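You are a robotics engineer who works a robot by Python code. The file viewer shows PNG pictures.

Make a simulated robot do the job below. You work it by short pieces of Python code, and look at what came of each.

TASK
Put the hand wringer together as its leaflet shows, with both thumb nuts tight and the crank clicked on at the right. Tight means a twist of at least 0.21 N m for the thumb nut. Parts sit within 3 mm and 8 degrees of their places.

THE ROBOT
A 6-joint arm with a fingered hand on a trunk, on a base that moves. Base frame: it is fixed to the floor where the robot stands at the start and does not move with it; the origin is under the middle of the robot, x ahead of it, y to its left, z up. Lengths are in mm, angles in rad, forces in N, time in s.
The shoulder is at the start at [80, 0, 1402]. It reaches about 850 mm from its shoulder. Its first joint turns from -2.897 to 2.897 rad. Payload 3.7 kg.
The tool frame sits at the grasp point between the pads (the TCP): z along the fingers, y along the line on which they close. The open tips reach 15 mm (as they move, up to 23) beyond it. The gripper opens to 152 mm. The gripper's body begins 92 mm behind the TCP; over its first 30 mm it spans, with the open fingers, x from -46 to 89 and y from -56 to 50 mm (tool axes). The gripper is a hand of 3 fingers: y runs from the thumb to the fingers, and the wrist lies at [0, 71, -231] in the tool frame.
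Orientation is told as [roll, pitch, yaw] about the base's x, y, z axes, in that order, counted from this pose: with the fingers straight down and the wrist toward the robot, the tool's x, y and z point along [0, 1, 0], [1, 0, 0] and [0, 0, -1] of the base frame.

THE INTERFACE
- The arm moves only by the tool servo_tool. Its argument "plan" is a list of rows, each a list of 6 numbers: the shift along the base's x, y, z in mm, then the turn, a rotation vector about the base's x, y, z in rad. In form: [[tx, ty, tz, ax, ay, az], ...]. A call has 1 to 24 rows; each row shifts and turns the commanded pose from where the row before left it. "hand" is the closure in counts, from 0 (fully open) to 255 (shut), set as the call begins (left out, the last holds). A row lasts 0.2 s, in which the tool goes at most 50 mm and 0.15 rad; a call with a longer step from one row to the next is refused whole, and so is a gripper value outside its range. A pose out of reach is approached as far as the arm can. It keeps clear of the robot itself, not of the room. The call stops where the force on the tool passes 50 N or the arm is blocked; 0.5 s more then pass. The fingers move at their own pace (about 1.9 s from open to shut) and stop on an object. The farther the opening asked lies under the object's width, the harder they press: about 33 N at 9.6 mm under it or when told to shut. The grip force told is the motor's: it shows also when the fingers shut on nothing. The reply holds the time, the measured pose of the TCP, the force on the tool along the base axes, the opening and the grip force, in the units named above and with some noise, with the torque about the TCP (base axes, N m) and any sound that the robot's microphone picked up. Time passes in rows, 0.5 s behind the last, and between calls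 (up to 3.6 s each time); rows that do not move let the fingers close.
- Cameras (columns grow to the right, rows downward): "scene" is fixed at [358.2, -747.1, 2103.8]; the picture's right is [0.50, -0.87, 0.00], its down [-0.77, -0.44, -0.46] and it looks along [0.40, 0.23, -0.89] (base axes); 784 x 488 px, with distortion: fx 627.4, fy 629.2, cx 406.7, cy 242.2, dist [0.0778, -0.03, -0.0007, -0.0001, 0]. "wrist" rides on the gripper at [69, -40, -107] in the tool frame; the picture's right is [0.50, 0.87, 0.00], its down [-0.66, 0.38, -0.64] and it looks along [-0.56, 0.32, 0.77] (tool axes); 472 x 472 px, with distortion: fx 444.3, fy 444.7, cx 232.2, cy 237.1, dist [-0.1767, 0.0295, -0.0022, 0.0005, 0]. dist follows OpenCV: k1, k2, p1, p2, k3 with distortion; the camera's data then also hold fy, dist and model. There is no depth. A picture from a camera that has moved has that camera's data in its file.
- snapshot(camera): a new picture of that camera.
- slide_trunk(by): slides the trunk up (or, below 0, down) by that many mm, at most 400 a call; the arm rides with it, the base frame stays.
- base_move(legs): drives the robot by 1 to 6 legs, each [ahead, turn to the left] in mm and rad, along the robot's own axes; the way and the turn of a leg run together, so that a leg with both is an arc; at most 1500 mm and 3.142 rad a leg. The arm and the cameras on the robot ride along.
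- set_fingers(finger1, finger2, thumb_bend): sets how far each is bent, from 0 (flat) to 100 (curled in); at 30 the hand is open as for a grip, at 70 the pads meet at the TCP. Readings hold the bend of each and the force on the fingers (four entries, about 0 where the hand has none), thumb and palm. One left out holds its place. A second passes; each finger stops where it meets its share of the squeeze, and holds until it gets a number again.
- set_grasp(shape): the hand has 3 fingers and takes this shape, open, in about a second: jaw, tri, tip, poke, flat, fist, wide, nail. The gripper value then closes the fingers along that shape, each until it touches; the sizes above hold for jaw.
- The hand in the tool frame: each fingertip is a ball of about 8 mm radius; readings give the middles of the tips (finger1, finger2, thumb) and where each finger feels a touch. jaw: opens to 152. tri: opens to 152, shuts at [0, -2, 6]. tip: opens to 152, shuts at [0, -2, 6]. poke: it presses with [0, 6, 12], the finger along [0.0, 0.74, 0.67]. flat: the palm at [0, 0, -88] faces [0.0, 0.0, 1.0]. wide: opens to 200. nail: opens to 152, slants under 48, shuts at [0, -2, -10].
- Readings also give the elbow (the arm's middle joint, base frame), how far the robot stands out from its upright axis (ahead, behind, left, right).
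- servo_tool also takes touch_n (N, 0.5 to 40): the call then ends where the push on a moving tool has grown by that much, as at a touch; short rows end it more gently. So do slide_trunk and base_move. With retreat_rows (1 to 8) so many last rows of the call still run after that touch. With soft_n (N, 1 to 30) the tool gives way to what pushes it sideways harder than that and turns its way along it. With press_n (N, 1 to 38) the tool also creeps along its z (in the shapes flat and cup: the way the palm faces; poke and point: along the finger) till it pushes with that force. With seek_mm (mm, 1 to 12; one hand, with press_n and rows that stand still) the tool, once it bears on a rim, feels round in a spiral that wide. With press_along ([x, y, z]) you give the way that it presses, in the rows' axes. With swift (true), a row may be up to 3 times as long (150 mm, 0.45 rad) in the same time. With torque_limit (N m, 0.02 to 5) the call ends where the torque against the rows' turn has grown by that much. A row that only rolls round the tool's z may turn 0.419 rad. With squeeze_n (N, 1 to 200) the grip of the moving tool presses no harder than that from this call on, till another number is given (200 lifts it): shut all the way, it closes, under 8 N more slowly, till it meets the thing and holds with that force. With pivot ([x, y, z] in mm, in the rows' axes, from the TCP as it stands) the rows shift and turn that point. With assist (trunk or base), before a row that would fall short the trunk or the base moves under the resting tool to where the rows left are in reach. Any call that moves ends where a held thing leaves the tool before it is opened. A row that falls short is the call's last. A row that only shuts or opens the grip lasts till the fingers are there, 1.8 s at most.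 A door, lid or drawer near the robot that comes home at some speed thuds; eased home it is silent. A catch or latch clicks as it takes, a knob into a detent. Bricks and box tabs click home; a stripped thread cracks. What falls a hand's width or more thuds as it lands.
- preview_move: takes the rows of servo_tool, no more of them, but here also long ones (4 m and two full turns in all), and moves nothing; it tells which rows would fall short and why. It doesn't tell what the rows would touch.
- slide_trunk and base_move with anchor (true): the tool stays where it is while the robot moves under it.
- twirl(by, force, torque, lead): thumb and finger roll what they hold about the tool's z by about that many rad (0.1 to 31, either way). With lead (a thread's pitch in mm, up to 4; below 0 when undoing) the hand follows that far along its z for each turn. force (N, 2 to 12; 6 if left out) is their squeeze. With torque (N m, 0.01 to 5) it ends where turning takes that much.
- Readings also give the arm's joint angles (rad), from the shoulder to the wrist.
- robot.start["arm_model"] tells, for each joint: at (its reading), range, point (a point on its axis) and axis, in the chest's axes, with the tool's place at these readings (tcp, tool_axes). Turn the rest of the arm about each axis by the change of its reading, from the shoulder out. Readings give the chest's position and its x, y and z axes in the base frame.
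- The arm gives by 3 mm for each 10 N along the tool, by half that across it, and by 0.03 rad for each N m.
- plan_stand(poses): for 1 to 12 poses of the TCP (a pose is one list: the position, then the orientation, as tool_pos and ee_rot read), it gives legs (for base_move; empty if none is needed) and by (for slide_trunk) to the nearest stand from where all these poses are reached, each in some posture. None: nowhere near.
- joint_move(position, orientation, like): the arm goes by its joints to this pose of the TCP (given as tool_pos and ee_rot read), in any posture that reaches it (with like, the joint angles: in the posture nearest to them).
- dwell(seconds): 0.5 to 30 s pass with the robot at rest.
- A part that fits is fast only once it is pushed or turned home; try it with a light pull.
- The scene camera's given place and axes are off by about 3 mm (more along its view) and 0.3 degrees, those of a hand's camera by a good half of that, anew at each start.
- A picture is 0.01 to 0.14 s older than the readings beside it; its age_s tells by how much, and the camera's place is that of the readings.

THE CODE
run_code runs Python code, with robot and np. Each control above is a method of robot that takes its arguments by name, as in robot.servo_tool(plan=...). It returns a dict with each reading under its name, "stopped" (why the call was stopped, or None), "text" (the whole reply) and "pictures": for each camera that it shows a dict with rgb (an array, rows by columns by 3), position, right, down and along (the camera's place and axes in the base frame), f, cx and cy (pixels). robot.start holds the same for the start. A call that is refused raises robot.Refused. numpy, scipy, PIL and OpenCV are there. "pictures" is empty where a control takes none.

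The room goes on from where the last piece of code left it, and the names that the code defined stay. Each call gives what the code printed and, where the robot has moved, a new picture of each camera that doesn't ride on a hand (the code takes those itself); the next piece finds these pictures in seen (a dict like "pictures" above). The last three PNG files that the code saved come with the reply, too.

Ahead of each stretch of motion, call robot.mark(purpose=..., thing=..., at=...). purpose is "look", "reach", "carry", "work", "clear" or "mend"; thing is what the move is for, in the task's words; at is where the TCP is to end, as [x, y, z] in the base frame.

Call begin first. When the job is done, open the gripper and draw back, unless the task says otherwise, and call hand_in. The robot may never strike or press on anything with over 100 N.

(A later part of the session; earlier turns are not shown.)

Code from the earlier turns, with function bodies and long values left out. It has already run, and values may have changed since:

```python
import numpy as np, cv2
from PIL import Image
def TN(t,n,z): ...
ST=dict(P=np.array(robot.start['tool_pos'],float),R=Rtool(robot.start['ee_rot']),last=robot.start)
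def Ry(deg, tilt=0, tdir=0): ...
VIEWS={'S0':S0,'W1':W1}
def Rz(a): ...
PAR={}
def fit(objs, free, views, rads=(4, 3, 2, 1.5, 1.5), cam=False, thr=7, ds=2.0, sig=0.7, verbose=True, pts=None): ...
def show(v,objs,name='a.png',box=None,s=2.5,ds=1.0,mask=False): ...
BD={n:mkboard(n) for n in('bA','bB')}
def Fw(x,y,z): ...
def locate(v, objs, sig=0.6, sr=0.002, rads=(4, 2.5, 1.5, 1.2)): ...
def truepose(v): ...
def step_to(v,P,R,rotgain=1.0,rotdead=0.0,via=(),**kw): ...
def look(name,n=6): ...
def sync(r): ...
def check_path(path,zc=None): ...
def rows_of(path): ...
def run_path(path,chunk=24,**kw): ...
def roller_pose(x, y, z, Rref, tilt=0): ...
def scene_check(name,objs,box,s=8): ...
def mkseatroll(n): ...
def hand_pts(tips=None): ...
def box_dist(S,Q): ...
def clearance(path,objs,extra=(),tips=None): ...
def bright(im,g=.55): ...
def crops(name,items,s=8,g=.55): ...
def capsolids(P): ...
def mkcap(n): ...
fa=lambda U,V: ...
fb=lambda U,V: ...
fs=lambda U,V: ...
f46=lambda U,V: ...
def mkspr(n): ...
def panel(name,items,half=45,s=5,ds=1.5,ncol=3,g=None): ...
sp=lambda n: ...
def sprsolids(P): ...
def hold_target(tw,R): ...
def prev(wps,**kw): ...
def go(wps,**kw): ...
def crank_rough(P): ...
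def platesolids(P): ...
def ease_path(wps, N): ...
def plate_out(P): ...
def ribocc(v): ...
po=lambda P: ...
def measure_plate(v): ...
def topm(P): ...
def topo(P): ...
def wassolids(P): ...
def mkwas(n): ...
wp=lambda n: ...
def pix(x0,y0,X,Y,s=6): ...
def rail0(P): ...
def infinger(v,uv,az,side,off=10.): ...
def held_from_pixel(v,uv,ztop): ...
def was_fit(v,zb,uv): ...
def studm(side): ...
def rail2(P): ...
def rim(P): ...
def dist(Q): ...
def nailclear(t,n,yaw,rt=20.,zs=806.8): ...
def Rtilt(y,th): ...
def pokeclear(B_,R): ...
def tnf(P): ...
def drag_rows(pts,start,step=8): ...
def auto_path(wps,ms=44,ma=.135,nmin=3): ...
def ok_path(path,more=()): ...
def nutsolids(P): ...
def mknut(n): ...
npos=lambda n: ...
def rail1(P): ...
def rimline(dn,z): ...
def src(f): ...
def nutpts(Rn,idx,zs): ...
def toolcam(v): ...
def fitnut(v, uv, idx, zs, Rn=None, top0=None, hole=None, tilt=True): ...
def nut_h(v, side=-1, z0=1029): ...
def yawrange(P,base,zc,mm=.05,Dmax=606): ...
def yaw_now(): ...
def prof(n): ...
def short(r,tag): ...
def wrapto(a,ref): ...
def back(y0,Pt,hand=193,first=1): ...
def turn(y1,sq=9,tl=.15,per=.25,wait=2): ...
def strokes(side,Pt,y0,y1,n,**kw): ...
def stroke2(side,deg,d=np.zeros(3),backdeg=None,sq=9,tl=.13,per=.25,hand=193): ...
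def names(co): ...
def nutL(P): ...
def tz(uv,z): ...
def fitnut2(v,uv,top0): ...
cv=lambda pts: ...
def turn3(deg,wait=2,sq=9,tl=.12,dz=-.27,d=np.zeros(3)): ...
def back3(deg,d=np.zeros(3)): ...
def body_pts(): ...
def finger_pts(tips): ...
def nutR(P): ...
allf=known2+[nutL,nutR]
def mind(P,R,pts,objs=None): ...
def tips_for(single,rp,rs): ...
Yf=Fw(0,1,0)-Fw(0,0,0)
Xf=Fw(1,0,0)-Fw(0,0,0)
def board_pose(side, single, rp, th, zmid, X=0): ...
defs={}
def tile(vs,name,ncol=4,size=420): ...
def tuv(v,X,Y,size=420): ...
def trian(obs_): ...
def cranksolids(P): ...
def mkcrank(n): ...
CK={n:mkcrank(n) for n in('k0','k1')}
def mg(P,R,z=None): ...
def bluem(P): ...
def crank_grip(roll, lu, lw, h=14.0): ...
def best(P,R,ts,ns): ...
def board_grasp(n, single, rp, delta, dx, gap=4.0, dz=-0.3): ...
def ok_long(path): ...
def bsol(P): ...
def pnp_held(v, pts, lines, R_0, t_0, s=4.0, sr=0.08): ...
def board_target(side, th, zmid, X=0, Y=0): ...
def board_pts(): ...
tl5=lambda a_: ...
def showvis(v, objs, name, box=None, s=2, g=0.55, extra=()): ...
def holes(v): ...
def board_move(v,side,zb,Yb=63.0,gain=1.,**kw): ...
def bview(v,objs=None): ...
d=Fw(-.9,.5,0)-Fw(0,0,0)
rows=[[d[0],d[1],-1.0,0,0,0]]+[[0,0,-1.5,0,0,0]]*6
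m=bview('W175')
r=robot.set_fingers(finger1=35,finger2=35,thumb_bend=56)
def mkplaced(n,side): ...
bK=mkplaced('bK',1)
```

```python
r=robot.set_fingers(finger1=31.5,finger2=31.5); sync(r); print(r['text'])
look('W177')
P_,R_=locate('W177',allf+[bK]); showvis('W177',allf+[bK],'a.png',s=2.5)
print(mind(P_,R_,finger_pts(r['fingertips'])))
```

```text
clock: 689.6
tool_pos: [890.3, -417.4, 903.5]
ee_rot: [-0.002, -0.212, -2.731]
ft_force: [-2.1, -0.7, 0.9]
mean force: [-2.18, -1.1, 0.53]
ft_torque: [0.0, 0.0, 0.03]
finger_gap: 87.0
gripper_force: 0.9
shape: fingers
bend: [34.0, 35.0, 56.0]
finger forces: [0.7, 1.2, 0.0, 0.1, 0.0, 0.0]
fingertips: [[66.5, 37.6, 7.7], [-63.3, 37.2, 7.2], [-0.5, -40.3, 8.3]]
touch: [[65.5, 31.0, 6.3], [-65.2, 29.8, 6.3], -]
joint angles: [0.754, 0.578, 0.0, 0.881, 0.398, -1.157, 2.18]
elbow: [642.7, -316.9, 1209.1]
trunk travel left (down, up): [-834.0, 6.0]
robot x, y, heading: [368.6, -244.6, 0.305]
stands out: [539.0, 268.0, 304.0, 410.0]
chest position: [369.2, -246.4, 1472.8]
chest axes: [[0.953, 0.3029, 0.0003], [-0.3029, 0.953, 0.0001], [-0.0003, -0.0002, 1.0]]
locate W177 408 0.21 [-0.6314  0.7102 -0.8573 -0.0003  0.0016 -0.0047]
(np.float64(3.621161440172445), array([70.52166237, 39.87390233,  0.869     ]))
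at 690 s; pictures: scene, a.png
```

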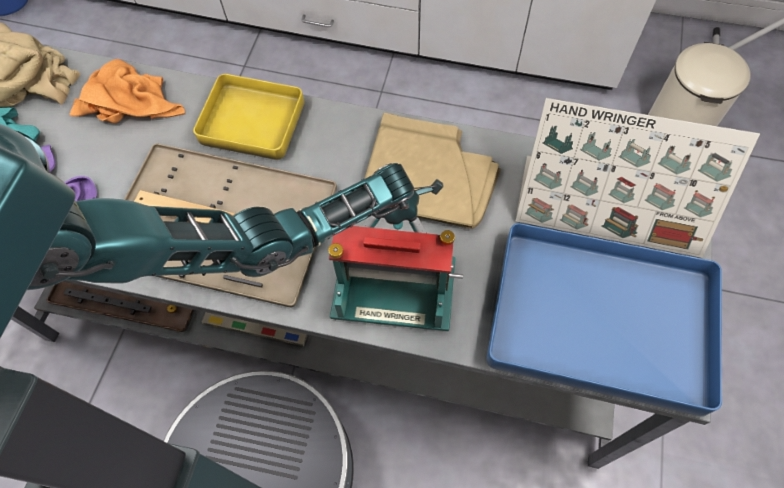

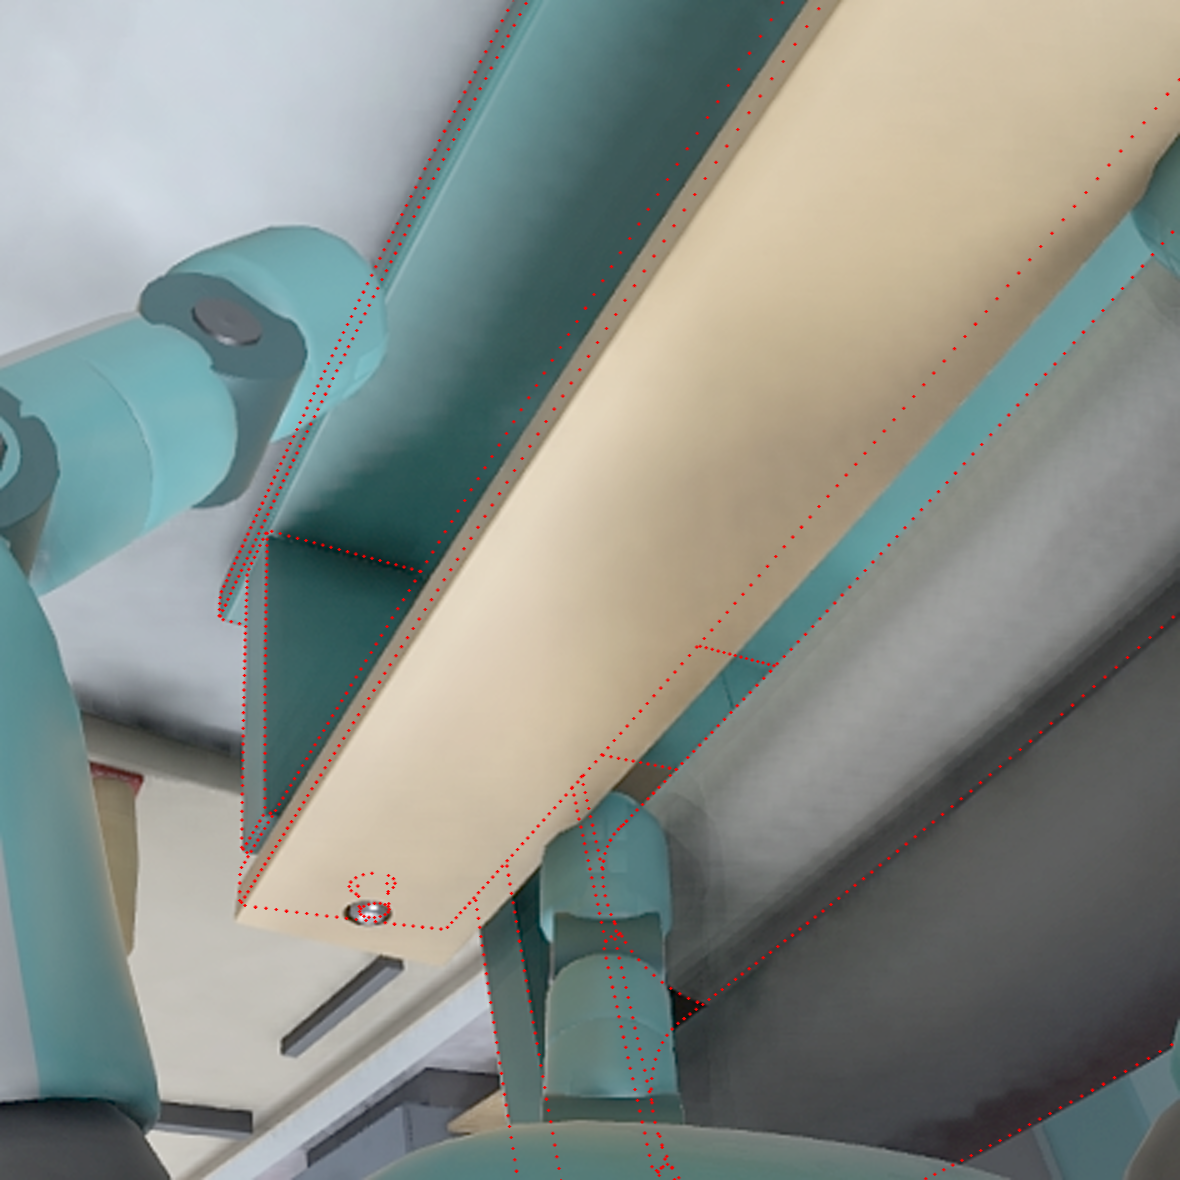

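```python
d=Fw(0,-1.8,0)-Fw(0,0,0)
r=robot.servo_tool(plan=[[d[0]/2,d[1]/2,-1.2,0,0,0]]*2); sync(r); print(r['text'])
look('W178')
P_,R_=locate('W178',allf+[bK]); showvis('W178',allf+[bK],'a.png',s=2.5)
print(mind(P_,R_,finger_pts(r['fingertips'])),mind(P_,R_,body_pts()))
```

```text
clock: 690.7
tool_pos: [891.5, -419.4, 901.0]
ee_rot: [-0.002, -0.212, -2.731]
ft_force: [0.2, -0.1, -0.9]
ft_torque: [-0.02, 0.01, -0.07]
finger_gap: 89.1
gripper_force: 0.1
shape: fingers
bend: [31.0, 31.0, 56.0]
finger forces: [0.0, 0.0, 0.0, 0.1, 0.1, 0.1]
fingertips: [[71.5, 41.3, 5.9], [-71.9, 42.0, 6.3], [0.5, -35.9, 4.9]]
joint angles: [0.757, 0.585, 0.0, 0.864, 0.401, -1.147, 2.171]
elbow: [641.4, -317.2, 1208.0]
joints allow a turn about the tool's z of: [0.524, -0.524]
trunk travel left (down, up): [-834.0, 6.0]
robot x, y, heading: [368.6, -244.6, 0.305]
stands out: [539.0, 268.0, 304.0, 411.0]
chest position: [369.6, -246.3, 1472.8]
chest axes: [[0.953, 0.303, 0.0], [-0.303, 0.953, 0.0001], [0.0, -0.0001, 1.0]]
stopped in row 2: the held thing left the tool; the commanded pose is now the measured one
locate W178 771 0.22 [-1.3877  1.5537 -2.0293 -0.0006  0.0053 -0.0009]
(np.float64(-0.615771063742601), array([-75.88924915,  44.33029853,  -0.069     ])) (np.float64(8.426523057666955), array([  0.,  50., -97.]))
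at 691 s; pictures: scene, a.png
```

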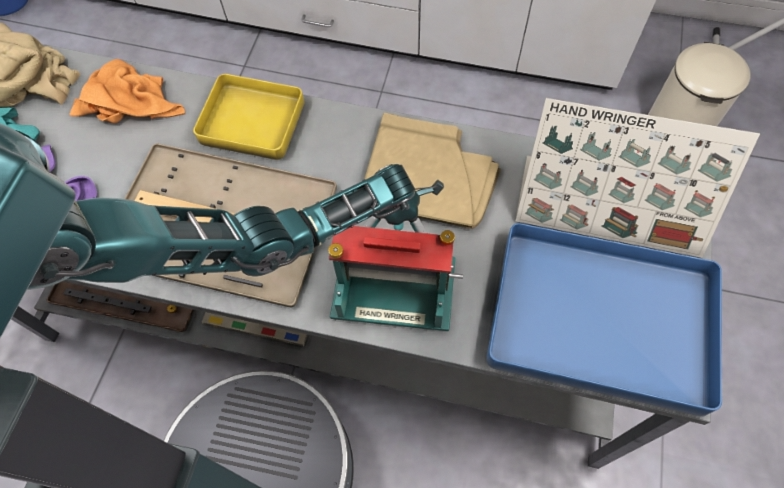

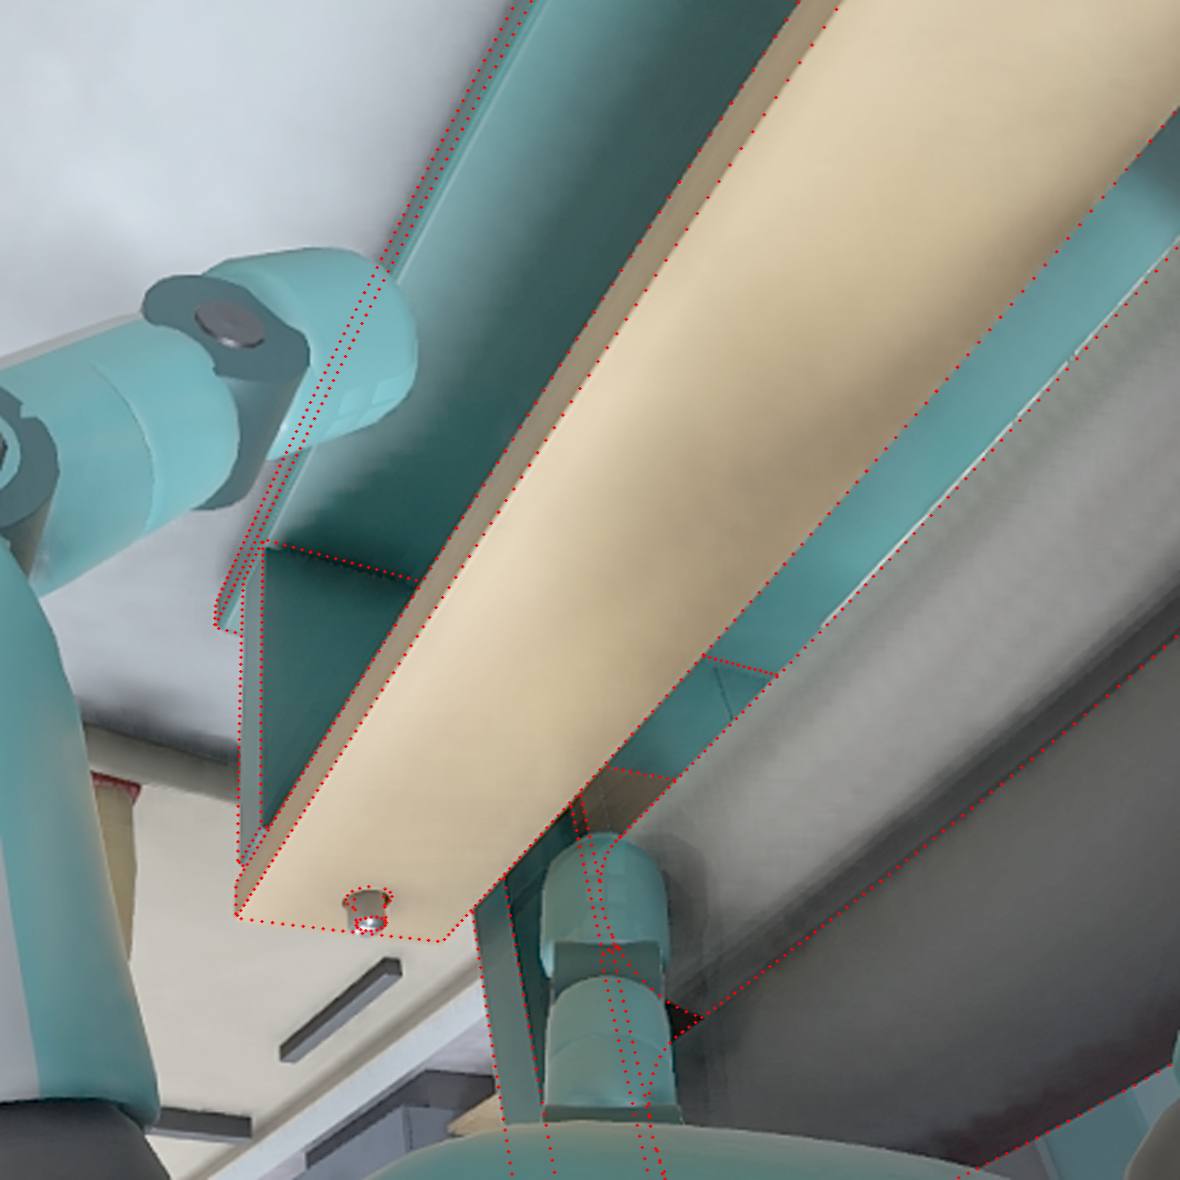

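```python
fit([(bK,None)],dict(bKdx=1.5,bKdy=1.5,bKz=1,bKa=.01),['W178'],rads=(3,2,1.5),ds=1.)
allf2=allf+[bK]
ST['P'],ST['R']=truepose('W178'); Pa=ST['P'].copy(); Ra_=ST['R'].copy()
Pg,Rg=board_grasp('bA','f1',67,1.0,12,gap=4.5,dz=-1.3)
tipsA=tips_for('f1',67,34.5)
print(tnf(Pg),[tnf(Pg+Rg@t_).round(1) for t_ in tipsA],mg(Pg,Rg),mind(Pg,Rg,finger_pts(tipsA),[rail2]))
Ph=Pg+[0,0,30]
wps=[(Pa+Yf*4+[0,0,7],Ra_),(Pa+Yf*18+[0,0,24],Ra_),(Pa+Yf*48+Xf*-45+[0,0,36],Ra_),(TN(470,775,945),Ry(-160)),(TN(300,752,910),Ry(-105)),(Ph+TN(12,2,10)-TN(0,0,0),Ry(-68)),(Ph,Rg)]
path=auto_path(wps,ms=44,ma=.14); print(len(path)); print(ok_long(path+[(Pg,Rg)])); print([mg(*p)[:5] for p in path])
ob=allf2+[CK['k1'],BD['bA']]
print([round(mind(P,R,body_pts()+finger_pts(ST['last']['fingertips']),ob)[0]) for P,R in path])
print([round(mind(P,R,finger_pts(tips_for('f1',67,67)),ob)[0]) for P,R in path])
```

```text
n 596 median|r| 0.1 bKdx=-0.9(0.2) bKdy=0.1(0.0) bKz=896.6(0.1) bKa=-0.0002(0.0003)
[171.8 733.  828. ] [array([173.8, 767.3, 821.1]), array([227.8, 696.2, 822.3]), array([112. , 702.7, 822.3])] m0.60 D593 q2 0.51 q6 -1.40 q7 1.17 (np.float64(-0.05763788078477461), array([-58.02370205,  33.5       ,   6.3       ]))
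23
True
['m0.81', 'm0.78', 'm0.71', 'm0.61', 'm0.56', 'm0.56', 'm0.58', 'm0.62', 'm0.67', 'm0.67', 'm0.64', 'm0.60', 'm0.57', 'm0.53', 'm0.50', 'm0.48', 'm0.46', 'm0.45', 'm0.44', 'm0.44', 'm0.45', 'm0.46', 'm0.46']
[0, 3, 14, 34, 37, 41, 44, 48, 57, 72, 72, 72, 79, 86, 75, 67, 60, 53, 45, 35, 27, 20, 17]
[1, 17, 23, 32, 38, 43, 47, 51, 64, 72, 69, 71, 80, 87, 76, 66, 59, 51, 43, 34, 26, 21, 19]
at 691 s; pictures: scene
```

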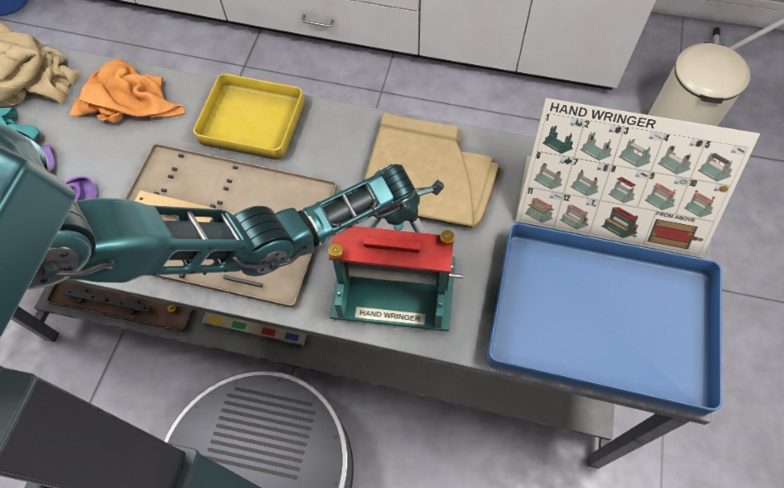

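```python
robot.mark(purpose='reach',thing='second wooden board',at=Pg.tolist())
r=run_path(path,squeeze_n=9)
if not r['stopped']:
    r=robot.set_fingers(finger1=55.5,finger2=39,thumb_bend=39); ST['last']=r; print(r['text'])
    look('W179')
    P_,R_=locate('W179',[BD['bA'],rail1,rail2]); print(tnf(P_),tnf(Ph))
    show('W179',[BD['bA'],rail1,rail2],'a.png',s=2)
```

```text
row 24 err [ 1.6 -2.5  3.2] F [-0.7, 0.7, -0.5] fingers [0.0, 0.0, 0.0, 0.0, 0.1, 0.0] None
clock: 696.9
tool_pos: [751.4, 54.3, 861.5]
ee_rot: [-0.013, 0.013, -0.803]
ft_force: [0.0, -0.3, -0.9]
mean force: [-0.03, 0.1, -0.19]
ft_torque: [0.0, -0.02, 0.03]
finger_gap: 93.0
gripper_force: 0.0
shape: fingers
bend: [42.0, 34.0, 39.0]
finger forces: [0.0, 0.0, 0.0, 0.0, 0.0, 0.0]
fingertips: [[52.6, 29.9, 10.0], [-65.9, 38.0, 6.2], [0.3, -65.1, 7.2]]
joint angles: [-0.257, 0.428, 0.0, 0.939, 0.691, -1.555, 1.292]
elbow: [593.0, -131.6, 1179.5]
trunk travel left (down, up): [-834.0, 6.0]
robot x, y, heading: [368.6, -244.6, 0.305]
stands out: [536.0, 268.0, 304.0, 304.0]
chest position: [369.6, -246.0, 1472.9]
chest axes: [[0.953, 0.3029, -0.0001], [-0.3029, 0.953, 0.0], [0.0, 0.0001, 1.0]]
locate W179 642 0.17 [-0.8249  1.522   0.3978  0.0018  0.0039 -0.002 ]
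[172.4 732.4 861.3] [171.8 733.  858. ]
at 697 s; pictures: scene, a.png
```

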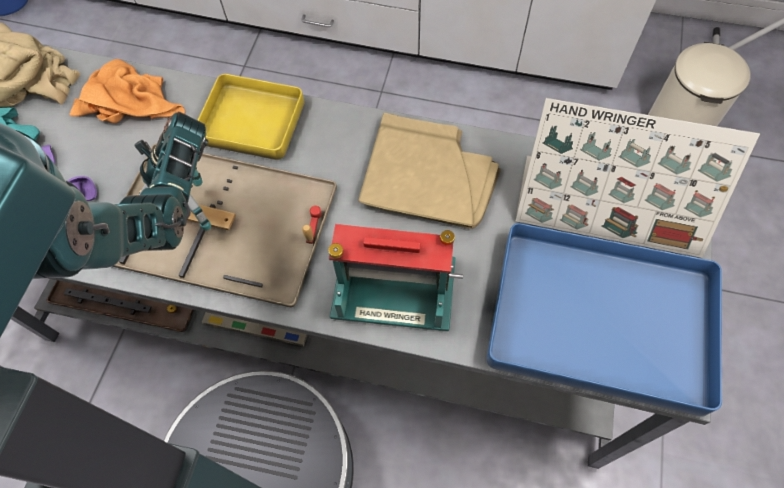

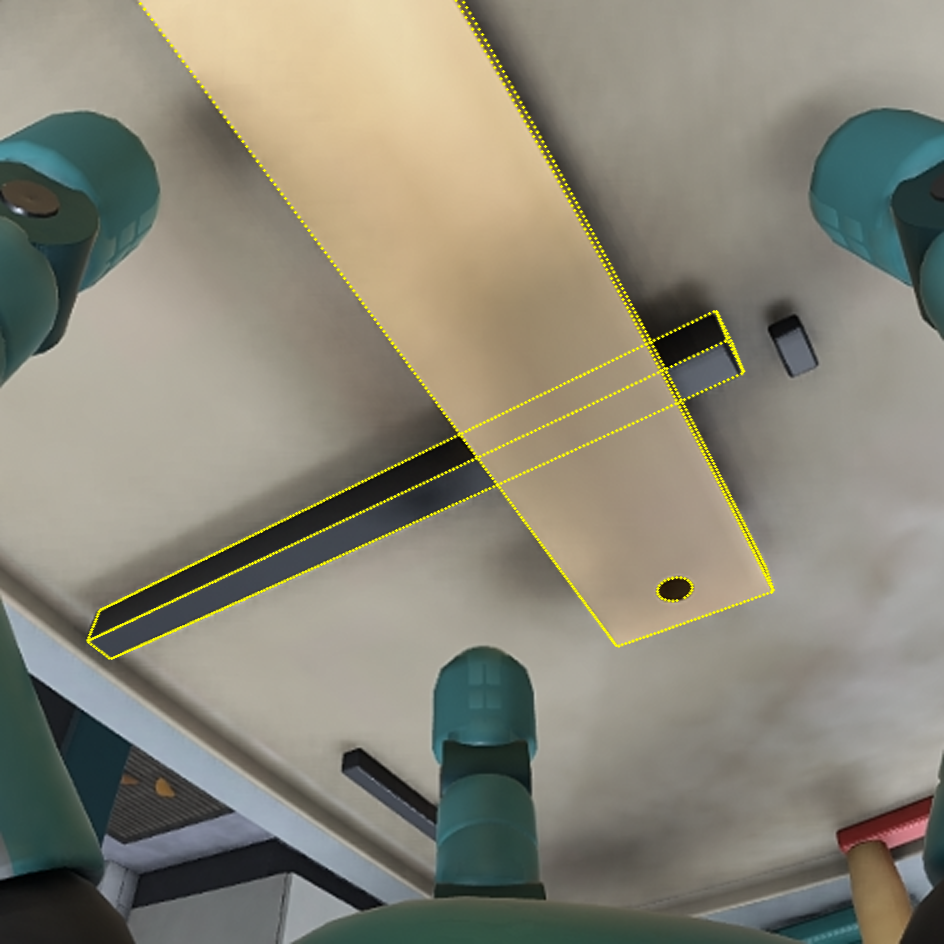

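```python
Pg,Rg=board_grasp('bA','f1',67,1.0,13,gap=4.2,dz=-0.8)
r=step_to('W179',Pg,Rg,via=[(Pg+[0,0,14],Rg)],step=8,astep=.06)
look('W180')
P_,R_=locate('W180',[BD['bA'],rail1,rail2]); print(tnf(P_),tnf(Pg),[tnf(P_+R_@np.array(t_)).round(1) for t_ in r['fingertips']])
print(mind(P_,R_,finger_pts(r['fingertips']),[rail2]),mind(P_,R_,finger_pts(r['fingertips']),[BD['bA']]))
show('W180',[BD['bA'],rail1,rail2],'a.png',s=2)
```

```text
stopped: None | clock=698.7 tool_pos=[751.3, 54.6, 826.3] ee_rot=[-0.016, 0.004, -0.793] ft_force=[0.6, -0.6, -0.1] ft_torque=[0.0, 0.0, 0.03] finger_gap=79.1 gripper_force=0.0 bend=[54.0, 39.0, 41.0] finger forces=[0.0, 0.0, 0.1, 0.0, 0.0, 0.0] fingertips=[[32.8, 19.5, 6.9], [-59.0, 34.2, 5.9], [0.8, -69.3, 5.6]] joint angles=[-0.258, 0.517, 0.0, 0.642, 0.693, -1.4, 1.157]
    joints allow a turn about the tool's z of : [1.396, -0.175]
    chest [369.4, -246.1, 1472.9] elbow [616.6, -116.5, 1193.1] base [368.6, -244.6, 0.305]
    meas-cmd [ 0.  -1.1 -2.2] [-0.004 -0.003  0.006]
locate W180 574 0.19 [ 0.0134  1.5587  1.788   0.0022  0.0019 -0.0025]
[173.2 734.2 828.2] [172.8 733.2 828.5] [array([175.8, 772.1, 820.7]), array([230.4, 697. , 823. ]), array([111.1, 703.4, 823.2])]
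(np.float64(2.58412905643517), array([-59. ,  34.2,   5.9])) (np.float64(1.1590518842794229), array([-59. ,  34.2,   5.9]))
at 699 s; pictures: scene, a.png
```

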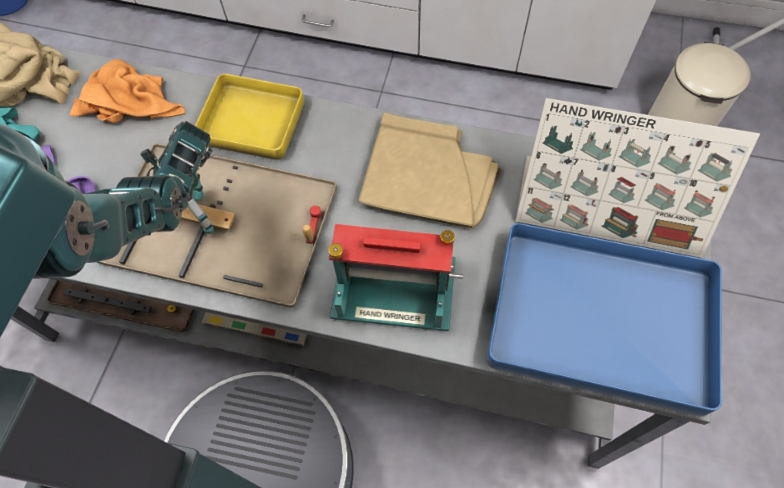

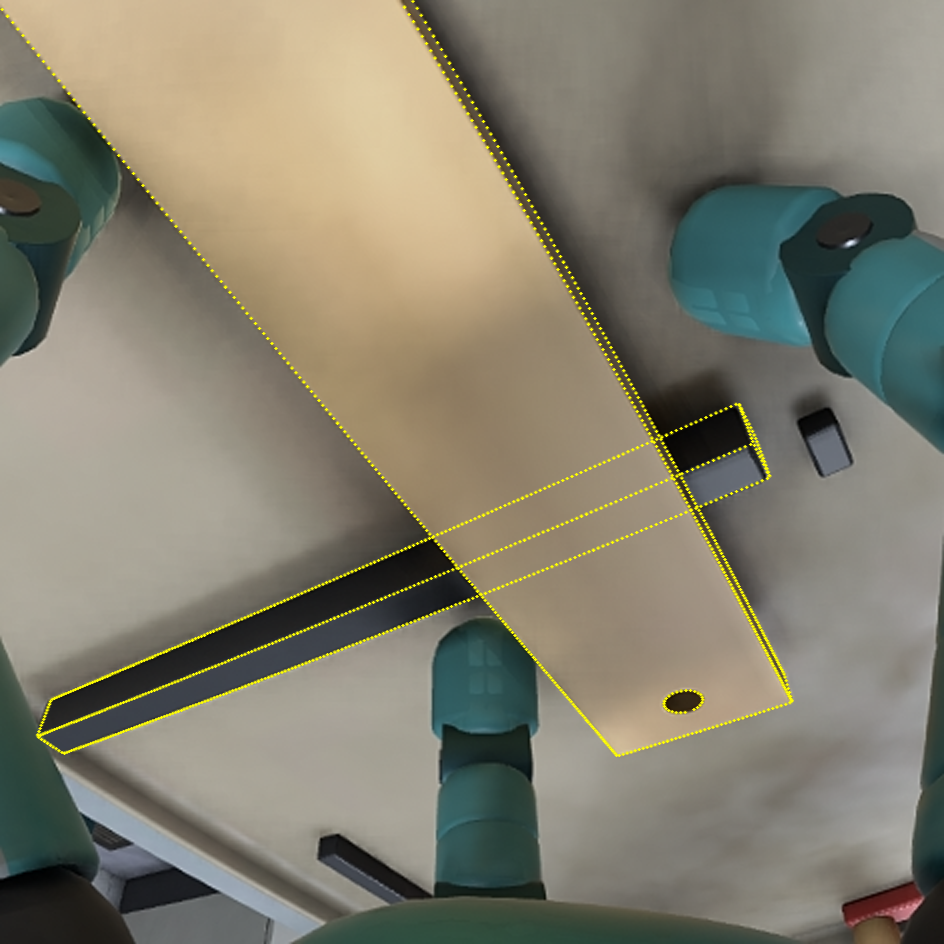

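```python
r=robot.set_fingers(finger1=70); sync(r); print(r['text'])
if min(r['finger forces'][i] for i in (0,1,4))<1.5:
    r=robot.dwell(seconds=1.0); sync(r); print(r['text'])
look('W181')
P_,R_=locate('W181',[rail1,rail2]); show('W181',[BD['bA'],rail1,rail2],'a.png',s=2)
```

```text
clock: 700.0
tool_pos: [751.6, 54.8, 826.4]
ee_rot: [-0.016, 0.004, -0.793]
ft_force: [-0.7, -0.5, -0.1]
mean force: [-0.2, 0.18, 0.26]
ft_torque: [0.0, 0.0, -0.02]
finger_gap: 71.0
gripper_force: 0.1
shape: fingers
bend: [59.0, 39.0, 41.0]
finger forces: [0.0, 0.0, 0.1, 0.1, 0.0, 0.0]
fingertips: [[23.4, 13.1, 8.8], [-59.0, 34.2, 5.9], [0.8, -69.3, 5.6]]
joint angles: [-0.258, 0.517, 0.0, 0.642, 0.693, -1.4, 1.157]
elbow: [613.9, -114.7, 1193.2]
trunk travel left (down, up): [-834.0, 6.0]
robot x, y, heading: [368.6, -244.6, 0.305]
stands out: [538.0, 268.0, 304.0, 304.0]
chest position: [369.6, -246.1, 1472.9]
chest axes: [[0.953, 0.3029, 0.0], [-0.3029, 0.953, 0.0], [0.0, 0.0, 1.0]]
clock: 701.0
tool_pos: [751.7, 54.8, 826.5]
ee_rot: [-0.014, 0.004, -0.793]
ft_force: [0.4, 0.4, 0.1]
mean force: [-0.01, 0.07, 0.01]
ft_torque: [0.02, 0.03, 0.02]
finger_gap: 68.8
gripper_force: 1.4
shape: fingers
bend: [62.0, 39.0, 42.0]
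finger forces: [1.9, 1.1, 0.0, 0.0, 0.7, 0.1]
fingertips: [[18.8, 10.9, 9.7], [-59.0, 34.2, 5.9], [0.3, -70.6, 6.9]]
touch: [[12.9, 8.3, 10.3], [-52.4, 37.0, 5.7], [7.3, -66.5, 4.4]]
joint angles: [-0.258, 0.517, 0.0, 0.644, 0.695, -1.4, 1.157]
elbow: [612.9, -116.9, 1194.9]
trunk travel left (down, up): [-834.0, 6.0]
robot x, y, heading: [368.6, -244.6, 0.305]
stands out: [538.0, 268.0, 304.0, 304.0]
chest position: [369.6, -246.1, 1472.9]
chest axes: [[0.953, 0.3029, 0.0], [-0.3029, 0.953, 0.0], [0.0, 0.0, 1.0]]
locate W181 182 0.26 [-0.1337  0.4688  0.1536  0.0015  0.0007 -0.0007]
at 701 s; pictures: scene, a.png
```

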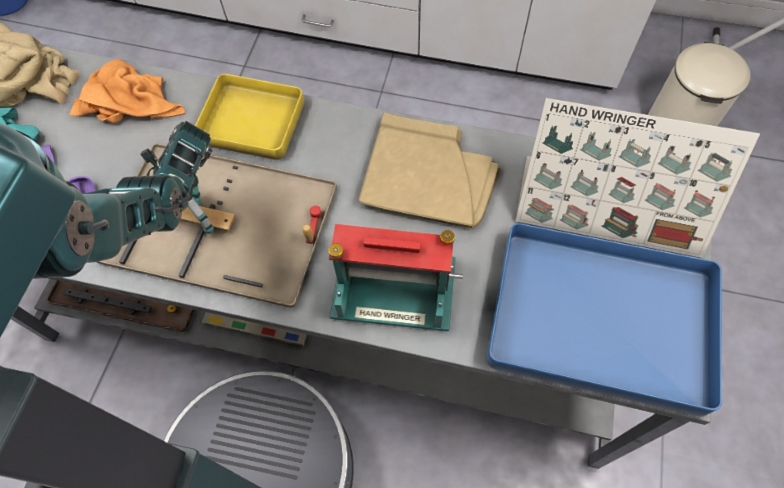

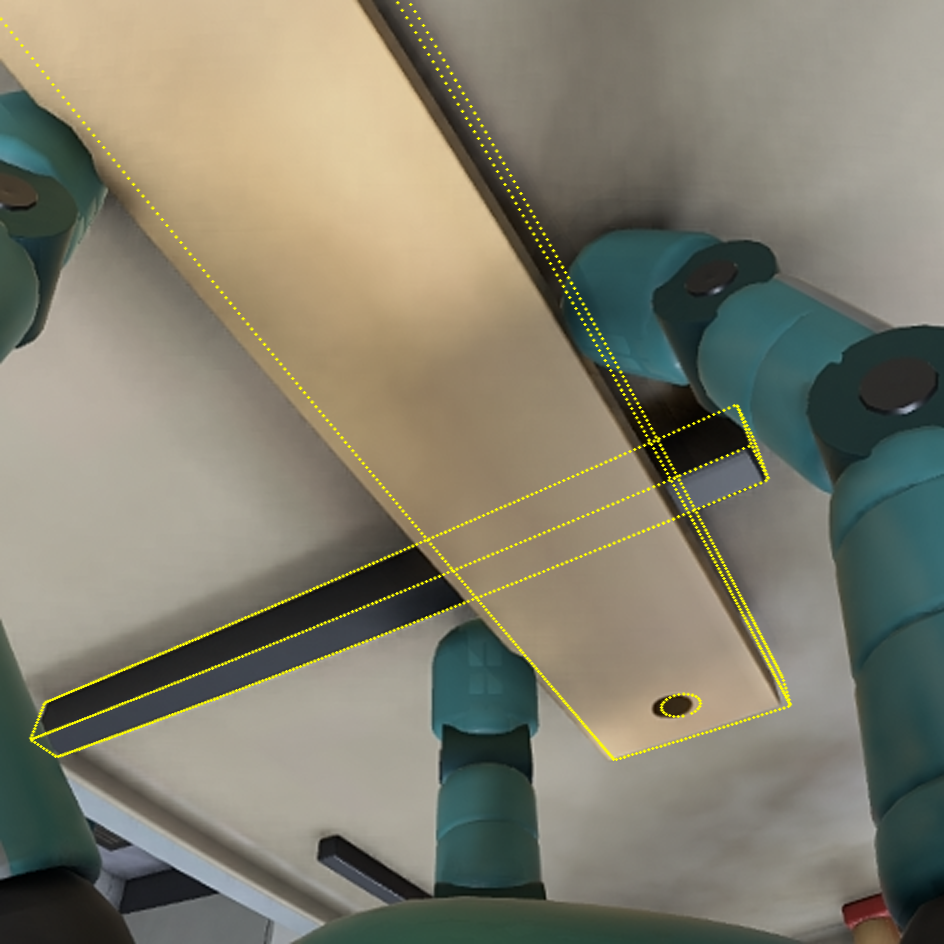

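```python
import inspect
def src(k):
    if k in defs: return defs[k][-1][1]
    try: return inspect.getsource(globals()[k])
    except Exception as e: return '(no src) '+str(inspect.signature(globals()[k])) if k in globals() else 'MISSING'
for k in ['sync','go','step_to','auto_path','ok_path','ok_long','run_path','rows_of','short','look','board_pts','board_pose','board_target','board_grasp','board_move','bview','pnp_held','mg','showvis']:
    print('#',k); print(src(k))
```

```text
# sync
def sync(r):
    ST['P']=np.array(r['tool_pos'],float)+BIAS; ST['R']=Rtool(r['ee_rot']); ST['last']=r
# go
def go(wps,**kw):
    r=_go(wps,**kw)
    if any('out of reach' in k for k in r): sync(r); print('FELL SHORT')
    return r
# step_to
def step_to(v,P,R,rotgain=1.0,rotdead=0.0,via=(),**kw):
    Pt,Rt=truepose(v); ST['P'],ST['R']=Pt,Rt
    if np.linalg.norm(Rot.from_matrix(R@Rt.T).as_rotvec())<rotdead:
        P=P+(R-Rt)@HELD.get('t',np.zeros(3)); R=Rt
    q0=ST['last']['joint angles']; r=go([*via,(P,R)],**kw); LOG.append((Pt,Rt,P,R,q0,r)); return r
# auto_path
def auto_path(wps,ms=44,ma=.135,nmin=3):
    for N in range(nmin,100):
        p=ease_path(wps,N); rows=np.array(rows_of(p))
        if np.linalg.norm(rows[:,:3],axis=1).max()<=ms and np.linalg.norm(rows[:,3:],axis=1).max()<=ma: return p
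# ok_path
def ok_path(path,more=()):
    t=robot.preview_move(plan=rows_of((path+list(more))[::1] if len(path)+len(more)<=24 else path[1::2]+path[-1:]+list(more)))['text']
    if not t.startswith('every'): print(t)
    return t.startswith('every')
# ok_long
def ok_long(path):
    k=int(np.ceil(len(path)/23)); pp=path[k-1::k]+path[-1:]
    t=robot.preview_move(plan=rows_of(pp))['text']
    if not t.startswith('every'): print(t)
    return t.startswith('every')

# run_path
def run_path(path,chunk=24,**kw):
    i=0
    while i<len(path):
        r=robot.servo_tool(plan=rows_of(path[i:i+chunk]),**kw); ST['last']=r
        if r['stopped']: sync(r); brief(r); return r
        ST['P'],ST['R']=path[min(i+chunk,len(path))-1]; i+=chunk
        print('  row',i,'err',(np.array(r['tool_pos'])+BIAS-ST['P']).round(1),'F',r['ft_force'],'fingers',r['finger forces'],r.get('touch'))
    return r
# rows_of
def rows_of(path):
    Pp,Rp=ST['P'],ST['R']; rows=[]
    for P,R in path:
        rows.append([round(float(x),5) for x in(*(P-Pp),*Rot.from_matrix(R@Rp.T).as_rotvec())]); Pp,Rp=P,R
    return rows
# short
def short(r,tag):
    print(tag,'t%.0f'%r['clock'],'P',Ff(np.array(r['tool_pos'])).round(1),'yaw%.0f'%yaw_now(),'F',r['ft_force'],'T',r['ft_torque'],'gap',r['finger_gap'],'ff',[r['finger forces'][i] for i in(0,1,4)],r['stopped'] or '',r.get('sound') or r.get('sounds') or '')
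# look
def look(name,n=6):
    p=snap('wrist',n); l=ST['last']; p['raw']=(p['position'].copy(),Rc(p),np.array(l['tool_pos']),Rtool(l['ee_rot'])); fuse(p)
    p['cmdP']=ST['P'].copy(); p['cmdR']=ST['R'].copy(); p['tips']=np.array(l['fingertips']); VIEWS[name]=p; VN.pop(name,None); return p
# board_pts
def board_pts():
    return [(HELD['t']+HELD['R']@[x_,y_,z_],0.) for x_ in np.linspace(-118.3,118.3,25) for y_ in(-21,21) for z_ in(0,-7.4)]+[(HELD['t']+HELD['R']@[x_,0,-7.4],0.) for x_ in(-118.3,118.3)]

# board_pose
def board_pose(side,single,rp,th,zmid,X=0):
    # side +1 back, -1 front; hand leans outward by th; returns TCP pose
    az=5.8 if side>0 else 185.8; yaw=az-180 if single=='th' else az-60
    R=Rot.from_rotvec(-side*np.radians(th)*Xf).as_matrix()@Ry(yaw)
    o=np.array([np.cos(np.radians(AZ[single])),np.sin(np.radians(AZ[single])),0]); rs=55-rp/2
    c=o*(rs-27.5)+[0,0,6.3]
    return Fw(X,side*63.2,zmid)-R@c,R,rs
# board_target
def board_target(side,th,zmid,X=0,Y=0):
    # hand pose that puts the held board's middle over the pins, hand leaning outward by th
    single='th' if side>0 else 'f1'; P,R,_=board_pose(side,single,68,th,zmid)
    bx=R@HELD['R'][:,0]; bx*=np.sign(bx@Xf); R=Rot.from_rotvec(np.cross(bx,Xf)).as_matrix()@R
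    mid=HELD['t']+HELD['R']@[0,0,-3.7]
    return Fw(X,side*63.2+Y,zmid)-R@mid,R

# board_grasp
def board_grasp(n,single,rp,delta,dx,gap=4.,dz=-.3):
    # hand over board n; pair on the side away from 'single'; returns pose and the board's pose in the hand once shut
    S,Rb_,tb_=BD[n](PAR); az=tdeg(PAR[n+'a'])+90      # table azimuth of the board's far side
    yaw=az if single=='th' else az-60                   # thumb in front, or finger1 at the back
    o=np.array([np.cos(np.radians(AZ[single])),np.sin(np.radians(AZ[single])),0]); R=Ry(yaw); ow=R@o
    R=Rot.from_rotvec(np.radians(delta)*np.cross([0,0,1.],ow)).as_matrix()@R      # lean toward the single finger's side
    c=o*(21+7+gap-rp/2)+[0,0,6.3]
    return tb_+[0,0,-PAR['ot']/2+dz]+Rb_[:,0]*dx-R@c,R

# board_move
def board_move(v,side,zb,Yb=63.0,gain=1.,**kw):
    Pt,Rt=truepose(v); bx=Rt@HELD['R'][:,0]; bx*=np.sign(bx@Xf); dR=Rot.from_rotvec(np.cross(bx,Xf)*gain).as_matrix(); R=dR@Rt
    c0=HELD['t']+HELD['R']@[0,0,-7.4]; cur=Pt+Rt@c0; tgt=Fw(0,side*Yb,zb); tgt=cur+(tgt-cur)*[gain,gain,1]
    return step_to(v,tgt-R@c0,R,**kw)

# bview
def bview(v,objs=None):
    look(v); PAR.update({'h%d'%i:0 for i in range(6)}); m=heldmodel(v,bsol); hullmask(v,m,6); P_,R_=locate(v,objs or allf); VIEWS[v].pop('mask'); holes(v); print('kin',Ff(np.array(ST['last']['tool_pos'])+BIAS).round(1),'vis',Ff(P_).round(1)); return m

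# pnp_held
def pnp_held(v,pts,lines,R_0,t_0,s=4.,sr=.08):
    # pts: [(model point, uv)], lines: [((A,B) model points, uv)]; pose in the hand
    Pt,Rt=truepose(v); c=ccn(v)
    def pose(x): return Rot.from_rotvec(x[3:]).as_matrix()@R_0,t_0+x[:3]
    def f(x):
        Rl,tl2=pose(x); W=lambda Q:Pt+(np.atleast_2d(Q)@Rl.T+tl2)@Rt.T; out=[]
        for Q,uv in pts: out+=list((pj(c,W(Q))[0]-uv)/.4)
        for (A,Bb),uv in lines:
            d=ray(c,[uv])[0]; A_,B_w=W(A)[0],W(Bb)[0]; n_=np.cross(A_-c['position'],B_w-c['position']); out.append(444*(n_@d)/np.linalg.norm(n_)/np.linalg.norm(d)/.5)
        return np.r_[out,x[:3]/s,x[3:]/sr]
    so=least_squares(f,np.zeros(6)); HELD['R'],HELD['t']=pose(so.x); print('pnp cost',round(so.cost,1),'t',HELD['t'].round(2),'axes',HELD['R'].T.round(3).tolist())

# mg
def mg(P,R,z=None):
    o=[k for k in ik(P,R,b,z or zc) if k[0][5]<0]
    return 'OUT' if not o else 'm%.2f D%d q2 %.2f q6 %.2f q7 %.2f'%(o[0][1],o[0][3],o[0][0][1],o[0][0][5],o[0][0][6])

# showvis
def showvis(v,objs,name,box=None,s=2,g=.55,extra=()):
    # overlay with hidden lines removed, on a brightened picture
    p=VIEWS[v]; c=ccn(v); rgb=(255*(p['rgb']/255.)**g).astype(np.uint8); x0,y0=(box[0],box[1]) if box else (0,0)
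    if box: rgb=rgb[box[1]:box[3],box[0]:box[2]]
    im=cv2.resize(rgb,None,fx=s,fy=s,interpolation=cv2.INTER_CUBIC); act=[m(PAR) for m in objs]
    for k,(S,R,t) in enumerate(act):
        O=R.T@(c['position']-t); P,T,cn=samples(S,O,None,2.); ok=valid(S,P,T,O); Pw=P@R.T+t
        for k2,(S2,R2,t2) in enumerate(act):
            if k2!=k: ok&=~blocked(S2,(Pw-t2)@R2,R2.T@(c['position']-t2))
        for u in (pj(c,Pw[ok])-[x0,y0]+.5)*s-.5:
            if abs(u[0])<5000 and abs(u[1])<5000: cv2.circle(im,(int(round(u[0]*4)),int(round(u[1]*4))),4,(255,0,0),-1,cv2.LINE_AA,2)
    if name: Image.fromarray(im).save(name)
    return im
at 701 s; pictures: none, as the robot has not moved
```

```python
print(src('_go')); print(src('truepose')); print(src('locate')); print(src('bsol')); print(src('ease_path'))
r=robot.dwell(seconds=0.5); sync(r); short(r,'dwell'); print(r['bend'],r['fingertips'],r['touch'])
look('W182'); 
Image.fromarray(cv2.resize(bright(VIEWS['W182']['rgb']) if True else VIEWS['W182']['rgb'],None,fx=2,fy=2,interpolation=cv2.INTER_CUBIC)).save('a.png')
```

```text
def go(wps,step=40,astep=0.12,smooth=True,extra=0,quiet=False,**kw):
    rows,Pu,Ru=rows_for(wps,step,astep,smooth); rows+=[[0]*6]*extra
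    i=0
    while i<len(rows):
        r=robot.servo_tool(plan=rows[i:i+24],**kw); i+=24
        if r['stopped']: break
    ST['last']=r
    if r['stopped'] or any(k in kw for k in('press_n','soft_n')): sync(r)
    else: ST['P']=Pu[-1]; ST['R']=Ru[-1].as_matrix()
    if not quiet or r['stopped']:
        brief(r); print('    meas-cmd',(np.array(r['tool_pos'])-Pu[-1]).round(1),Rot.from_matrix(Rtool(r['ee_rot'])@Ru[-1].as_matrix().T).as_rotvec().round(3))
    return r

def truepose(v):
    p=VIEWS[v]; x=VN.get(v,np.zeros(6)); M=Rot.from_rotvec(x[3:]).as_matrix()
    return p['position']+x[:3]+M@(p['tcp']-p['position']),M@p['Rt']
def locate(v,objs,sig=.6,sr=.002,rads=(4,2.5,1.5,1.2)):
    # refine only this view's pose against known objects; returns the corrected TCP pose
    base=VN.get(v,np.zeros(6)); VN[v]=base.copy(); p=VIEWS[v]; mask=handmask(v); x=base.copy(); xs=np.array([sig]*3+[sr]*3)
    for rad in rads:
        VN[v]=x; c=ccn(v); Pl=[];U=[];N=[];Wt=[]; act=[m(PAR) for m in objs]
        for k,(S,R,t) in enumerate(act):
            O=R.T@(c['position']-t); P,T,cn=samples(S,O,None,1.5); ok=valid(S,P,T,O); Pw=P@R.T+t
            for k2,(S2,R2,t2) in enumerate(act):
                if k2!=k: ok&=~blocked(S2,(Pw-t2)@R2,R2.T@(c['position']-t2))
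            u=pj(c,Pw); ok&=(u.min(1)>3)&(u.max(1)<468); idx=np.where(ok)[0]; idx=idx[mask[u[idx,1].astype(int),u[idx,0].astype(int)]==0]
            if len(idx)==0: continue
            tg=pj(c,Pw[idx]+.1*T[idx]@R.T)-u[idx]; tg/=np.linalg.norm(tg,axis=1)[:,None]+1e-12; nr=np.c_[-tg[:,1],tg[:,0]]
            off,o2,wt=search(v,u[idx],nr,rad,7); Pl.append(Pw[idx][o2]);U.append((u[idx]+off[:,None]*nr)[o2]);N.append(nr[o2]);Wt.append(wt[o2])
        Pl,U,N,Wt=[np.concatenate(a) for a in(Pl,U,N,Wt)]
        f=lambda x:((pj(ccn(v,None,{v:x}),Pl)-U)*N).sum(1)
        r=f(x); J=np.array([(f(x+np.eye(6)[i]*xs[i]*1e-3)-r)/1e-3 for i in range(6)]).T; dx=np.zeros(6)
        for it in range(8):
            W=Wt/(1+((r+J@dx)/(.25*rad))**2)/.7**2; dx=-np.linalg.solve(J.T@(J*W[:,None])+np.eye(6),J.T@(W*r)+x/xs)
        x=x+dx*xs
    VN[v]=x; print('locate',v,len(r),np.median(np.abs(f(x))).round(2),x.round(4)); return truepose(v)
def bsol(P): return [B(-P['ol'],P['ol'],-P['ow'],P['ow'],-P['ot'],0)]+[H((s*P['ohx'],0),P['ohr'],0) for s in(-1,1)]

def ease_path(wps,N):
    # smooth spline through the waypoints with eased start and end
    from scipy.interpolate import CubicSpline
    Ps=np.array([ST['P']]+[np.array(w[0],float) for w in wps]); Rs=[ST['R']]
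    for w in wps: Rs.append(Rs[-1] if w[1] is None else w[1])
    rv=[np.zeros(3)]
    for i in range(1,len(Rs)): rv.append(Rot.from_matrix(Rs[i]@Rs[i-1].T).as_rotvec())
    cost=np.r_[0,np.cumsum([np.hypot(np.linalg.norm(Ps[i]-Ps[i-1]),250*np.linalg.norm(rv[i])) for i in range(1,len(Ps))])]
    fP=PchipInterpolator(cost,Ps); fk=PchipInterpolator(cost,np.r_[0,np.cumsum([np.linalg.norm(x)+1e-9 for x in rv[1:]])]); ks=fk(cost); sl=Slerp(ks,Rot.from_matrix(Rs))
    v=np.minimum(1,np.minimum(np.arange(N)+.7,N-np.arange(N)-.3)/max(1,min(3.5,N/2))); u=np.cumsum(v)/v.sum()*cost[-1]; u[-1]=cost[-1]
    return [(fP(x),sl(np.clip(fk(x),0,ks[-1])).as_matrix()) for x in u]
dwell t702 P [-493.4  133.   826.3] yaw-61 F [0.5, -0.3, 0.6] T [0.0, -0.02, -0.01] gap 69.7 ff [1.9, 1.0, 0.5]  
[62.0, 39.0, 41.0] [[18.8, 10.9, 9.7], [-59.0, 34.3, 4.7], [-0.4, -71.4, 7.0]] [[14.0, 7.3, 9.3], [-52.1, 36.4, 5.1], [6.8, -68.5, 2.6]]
at 701 s; pictures: scene, a.png
```

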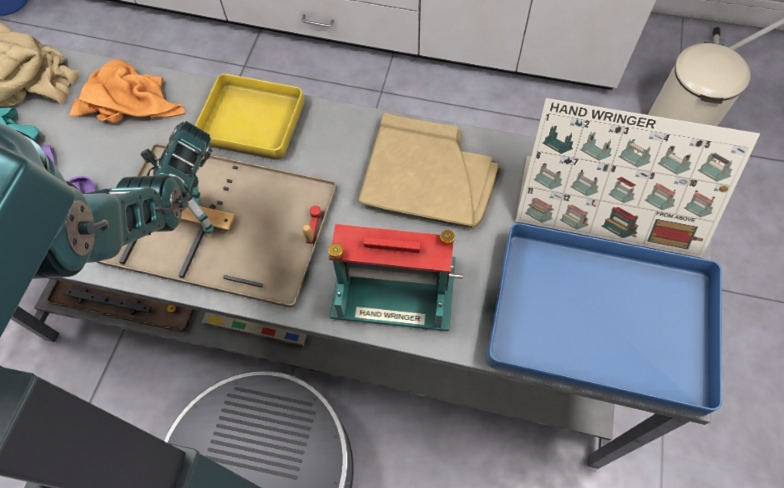

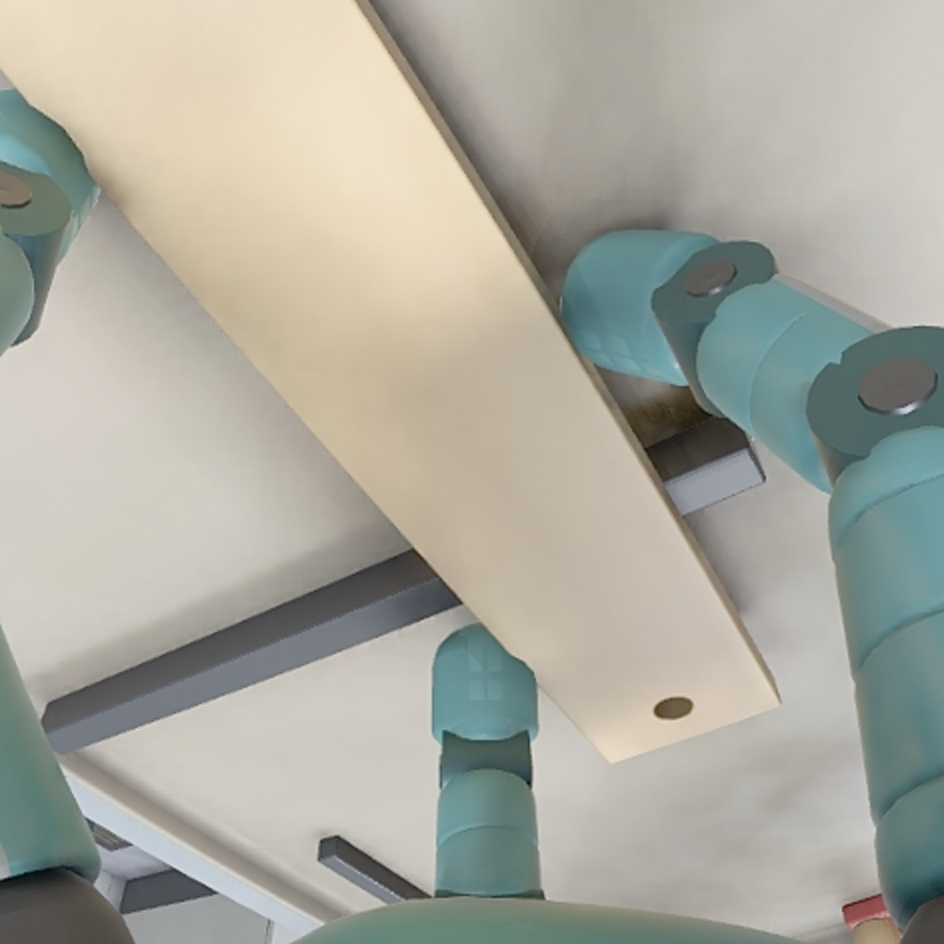

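```python
robot.mark(purpose='reach',thing='front board',at=[751.7,54.8,826.5])
r=robot.set_fingers(finger1=76); sync(r); short(r,'f1'); print(r['bend'],r['fingertips'],r['touch'],r['gripper_force'])
print(r['text'][:600])
```

```text
f1 t702 P [-493.4  132.9  826.3] yaw-61 F [-1.2, 0.4, 0.0] T [-0.04, 0.01, 0.04] gap 67.8 ff [3.7, 1.9, 1.9]  
[62.0, 39.0, 42.0] [[17.8, 10.9, 9.1], [-57.6, 34.0, 6.6], [-0.5, -69.7, 7.2]] [[13.1, 6.8, 8.8], [-51.8, 37.0, 7.8], [5.2, -66.3, 3.1]] 3.7
clock: 702.3
tool_pos: [751.5, 54.7, 826.3]
ee_rot: [-0.016, 0.003, -0.793]
ft_force: [-1.2, 0.4, 0.0]
mean force: [-0.2, 0.37, -0.12]
ft_torque: [-0.04, 0.01, 0.04]
finger_gap: 67.8
gripper_force: 3.7
shape: fingers
bend: [62.0, 39.0, 42.0]
finger forces: [3.7, 1.9, 0.0, 0.0, 1.9, 0.0]
fingertips: [[17.8, 10.9, 9.1], [-57.6, 34.0, 6.6], [-0.5, -69.7, 7.2]]
touch: [[13.1, 6.8, 8.8], [-51.8, 37.0, 7.8], [5.2, -66.3, 3.1]]
joint angles: [-0.26, 0.517, 0.0, 0.642, 0.693, -1.4, 1.157]
elbow: [613.7, -117.8, 1194.8]
trunk travel left (down, up): [-834.0, 6.0]
robot x, y, heading: [368.6, -244.6, 0.
at 702 s; pictures: scene
```

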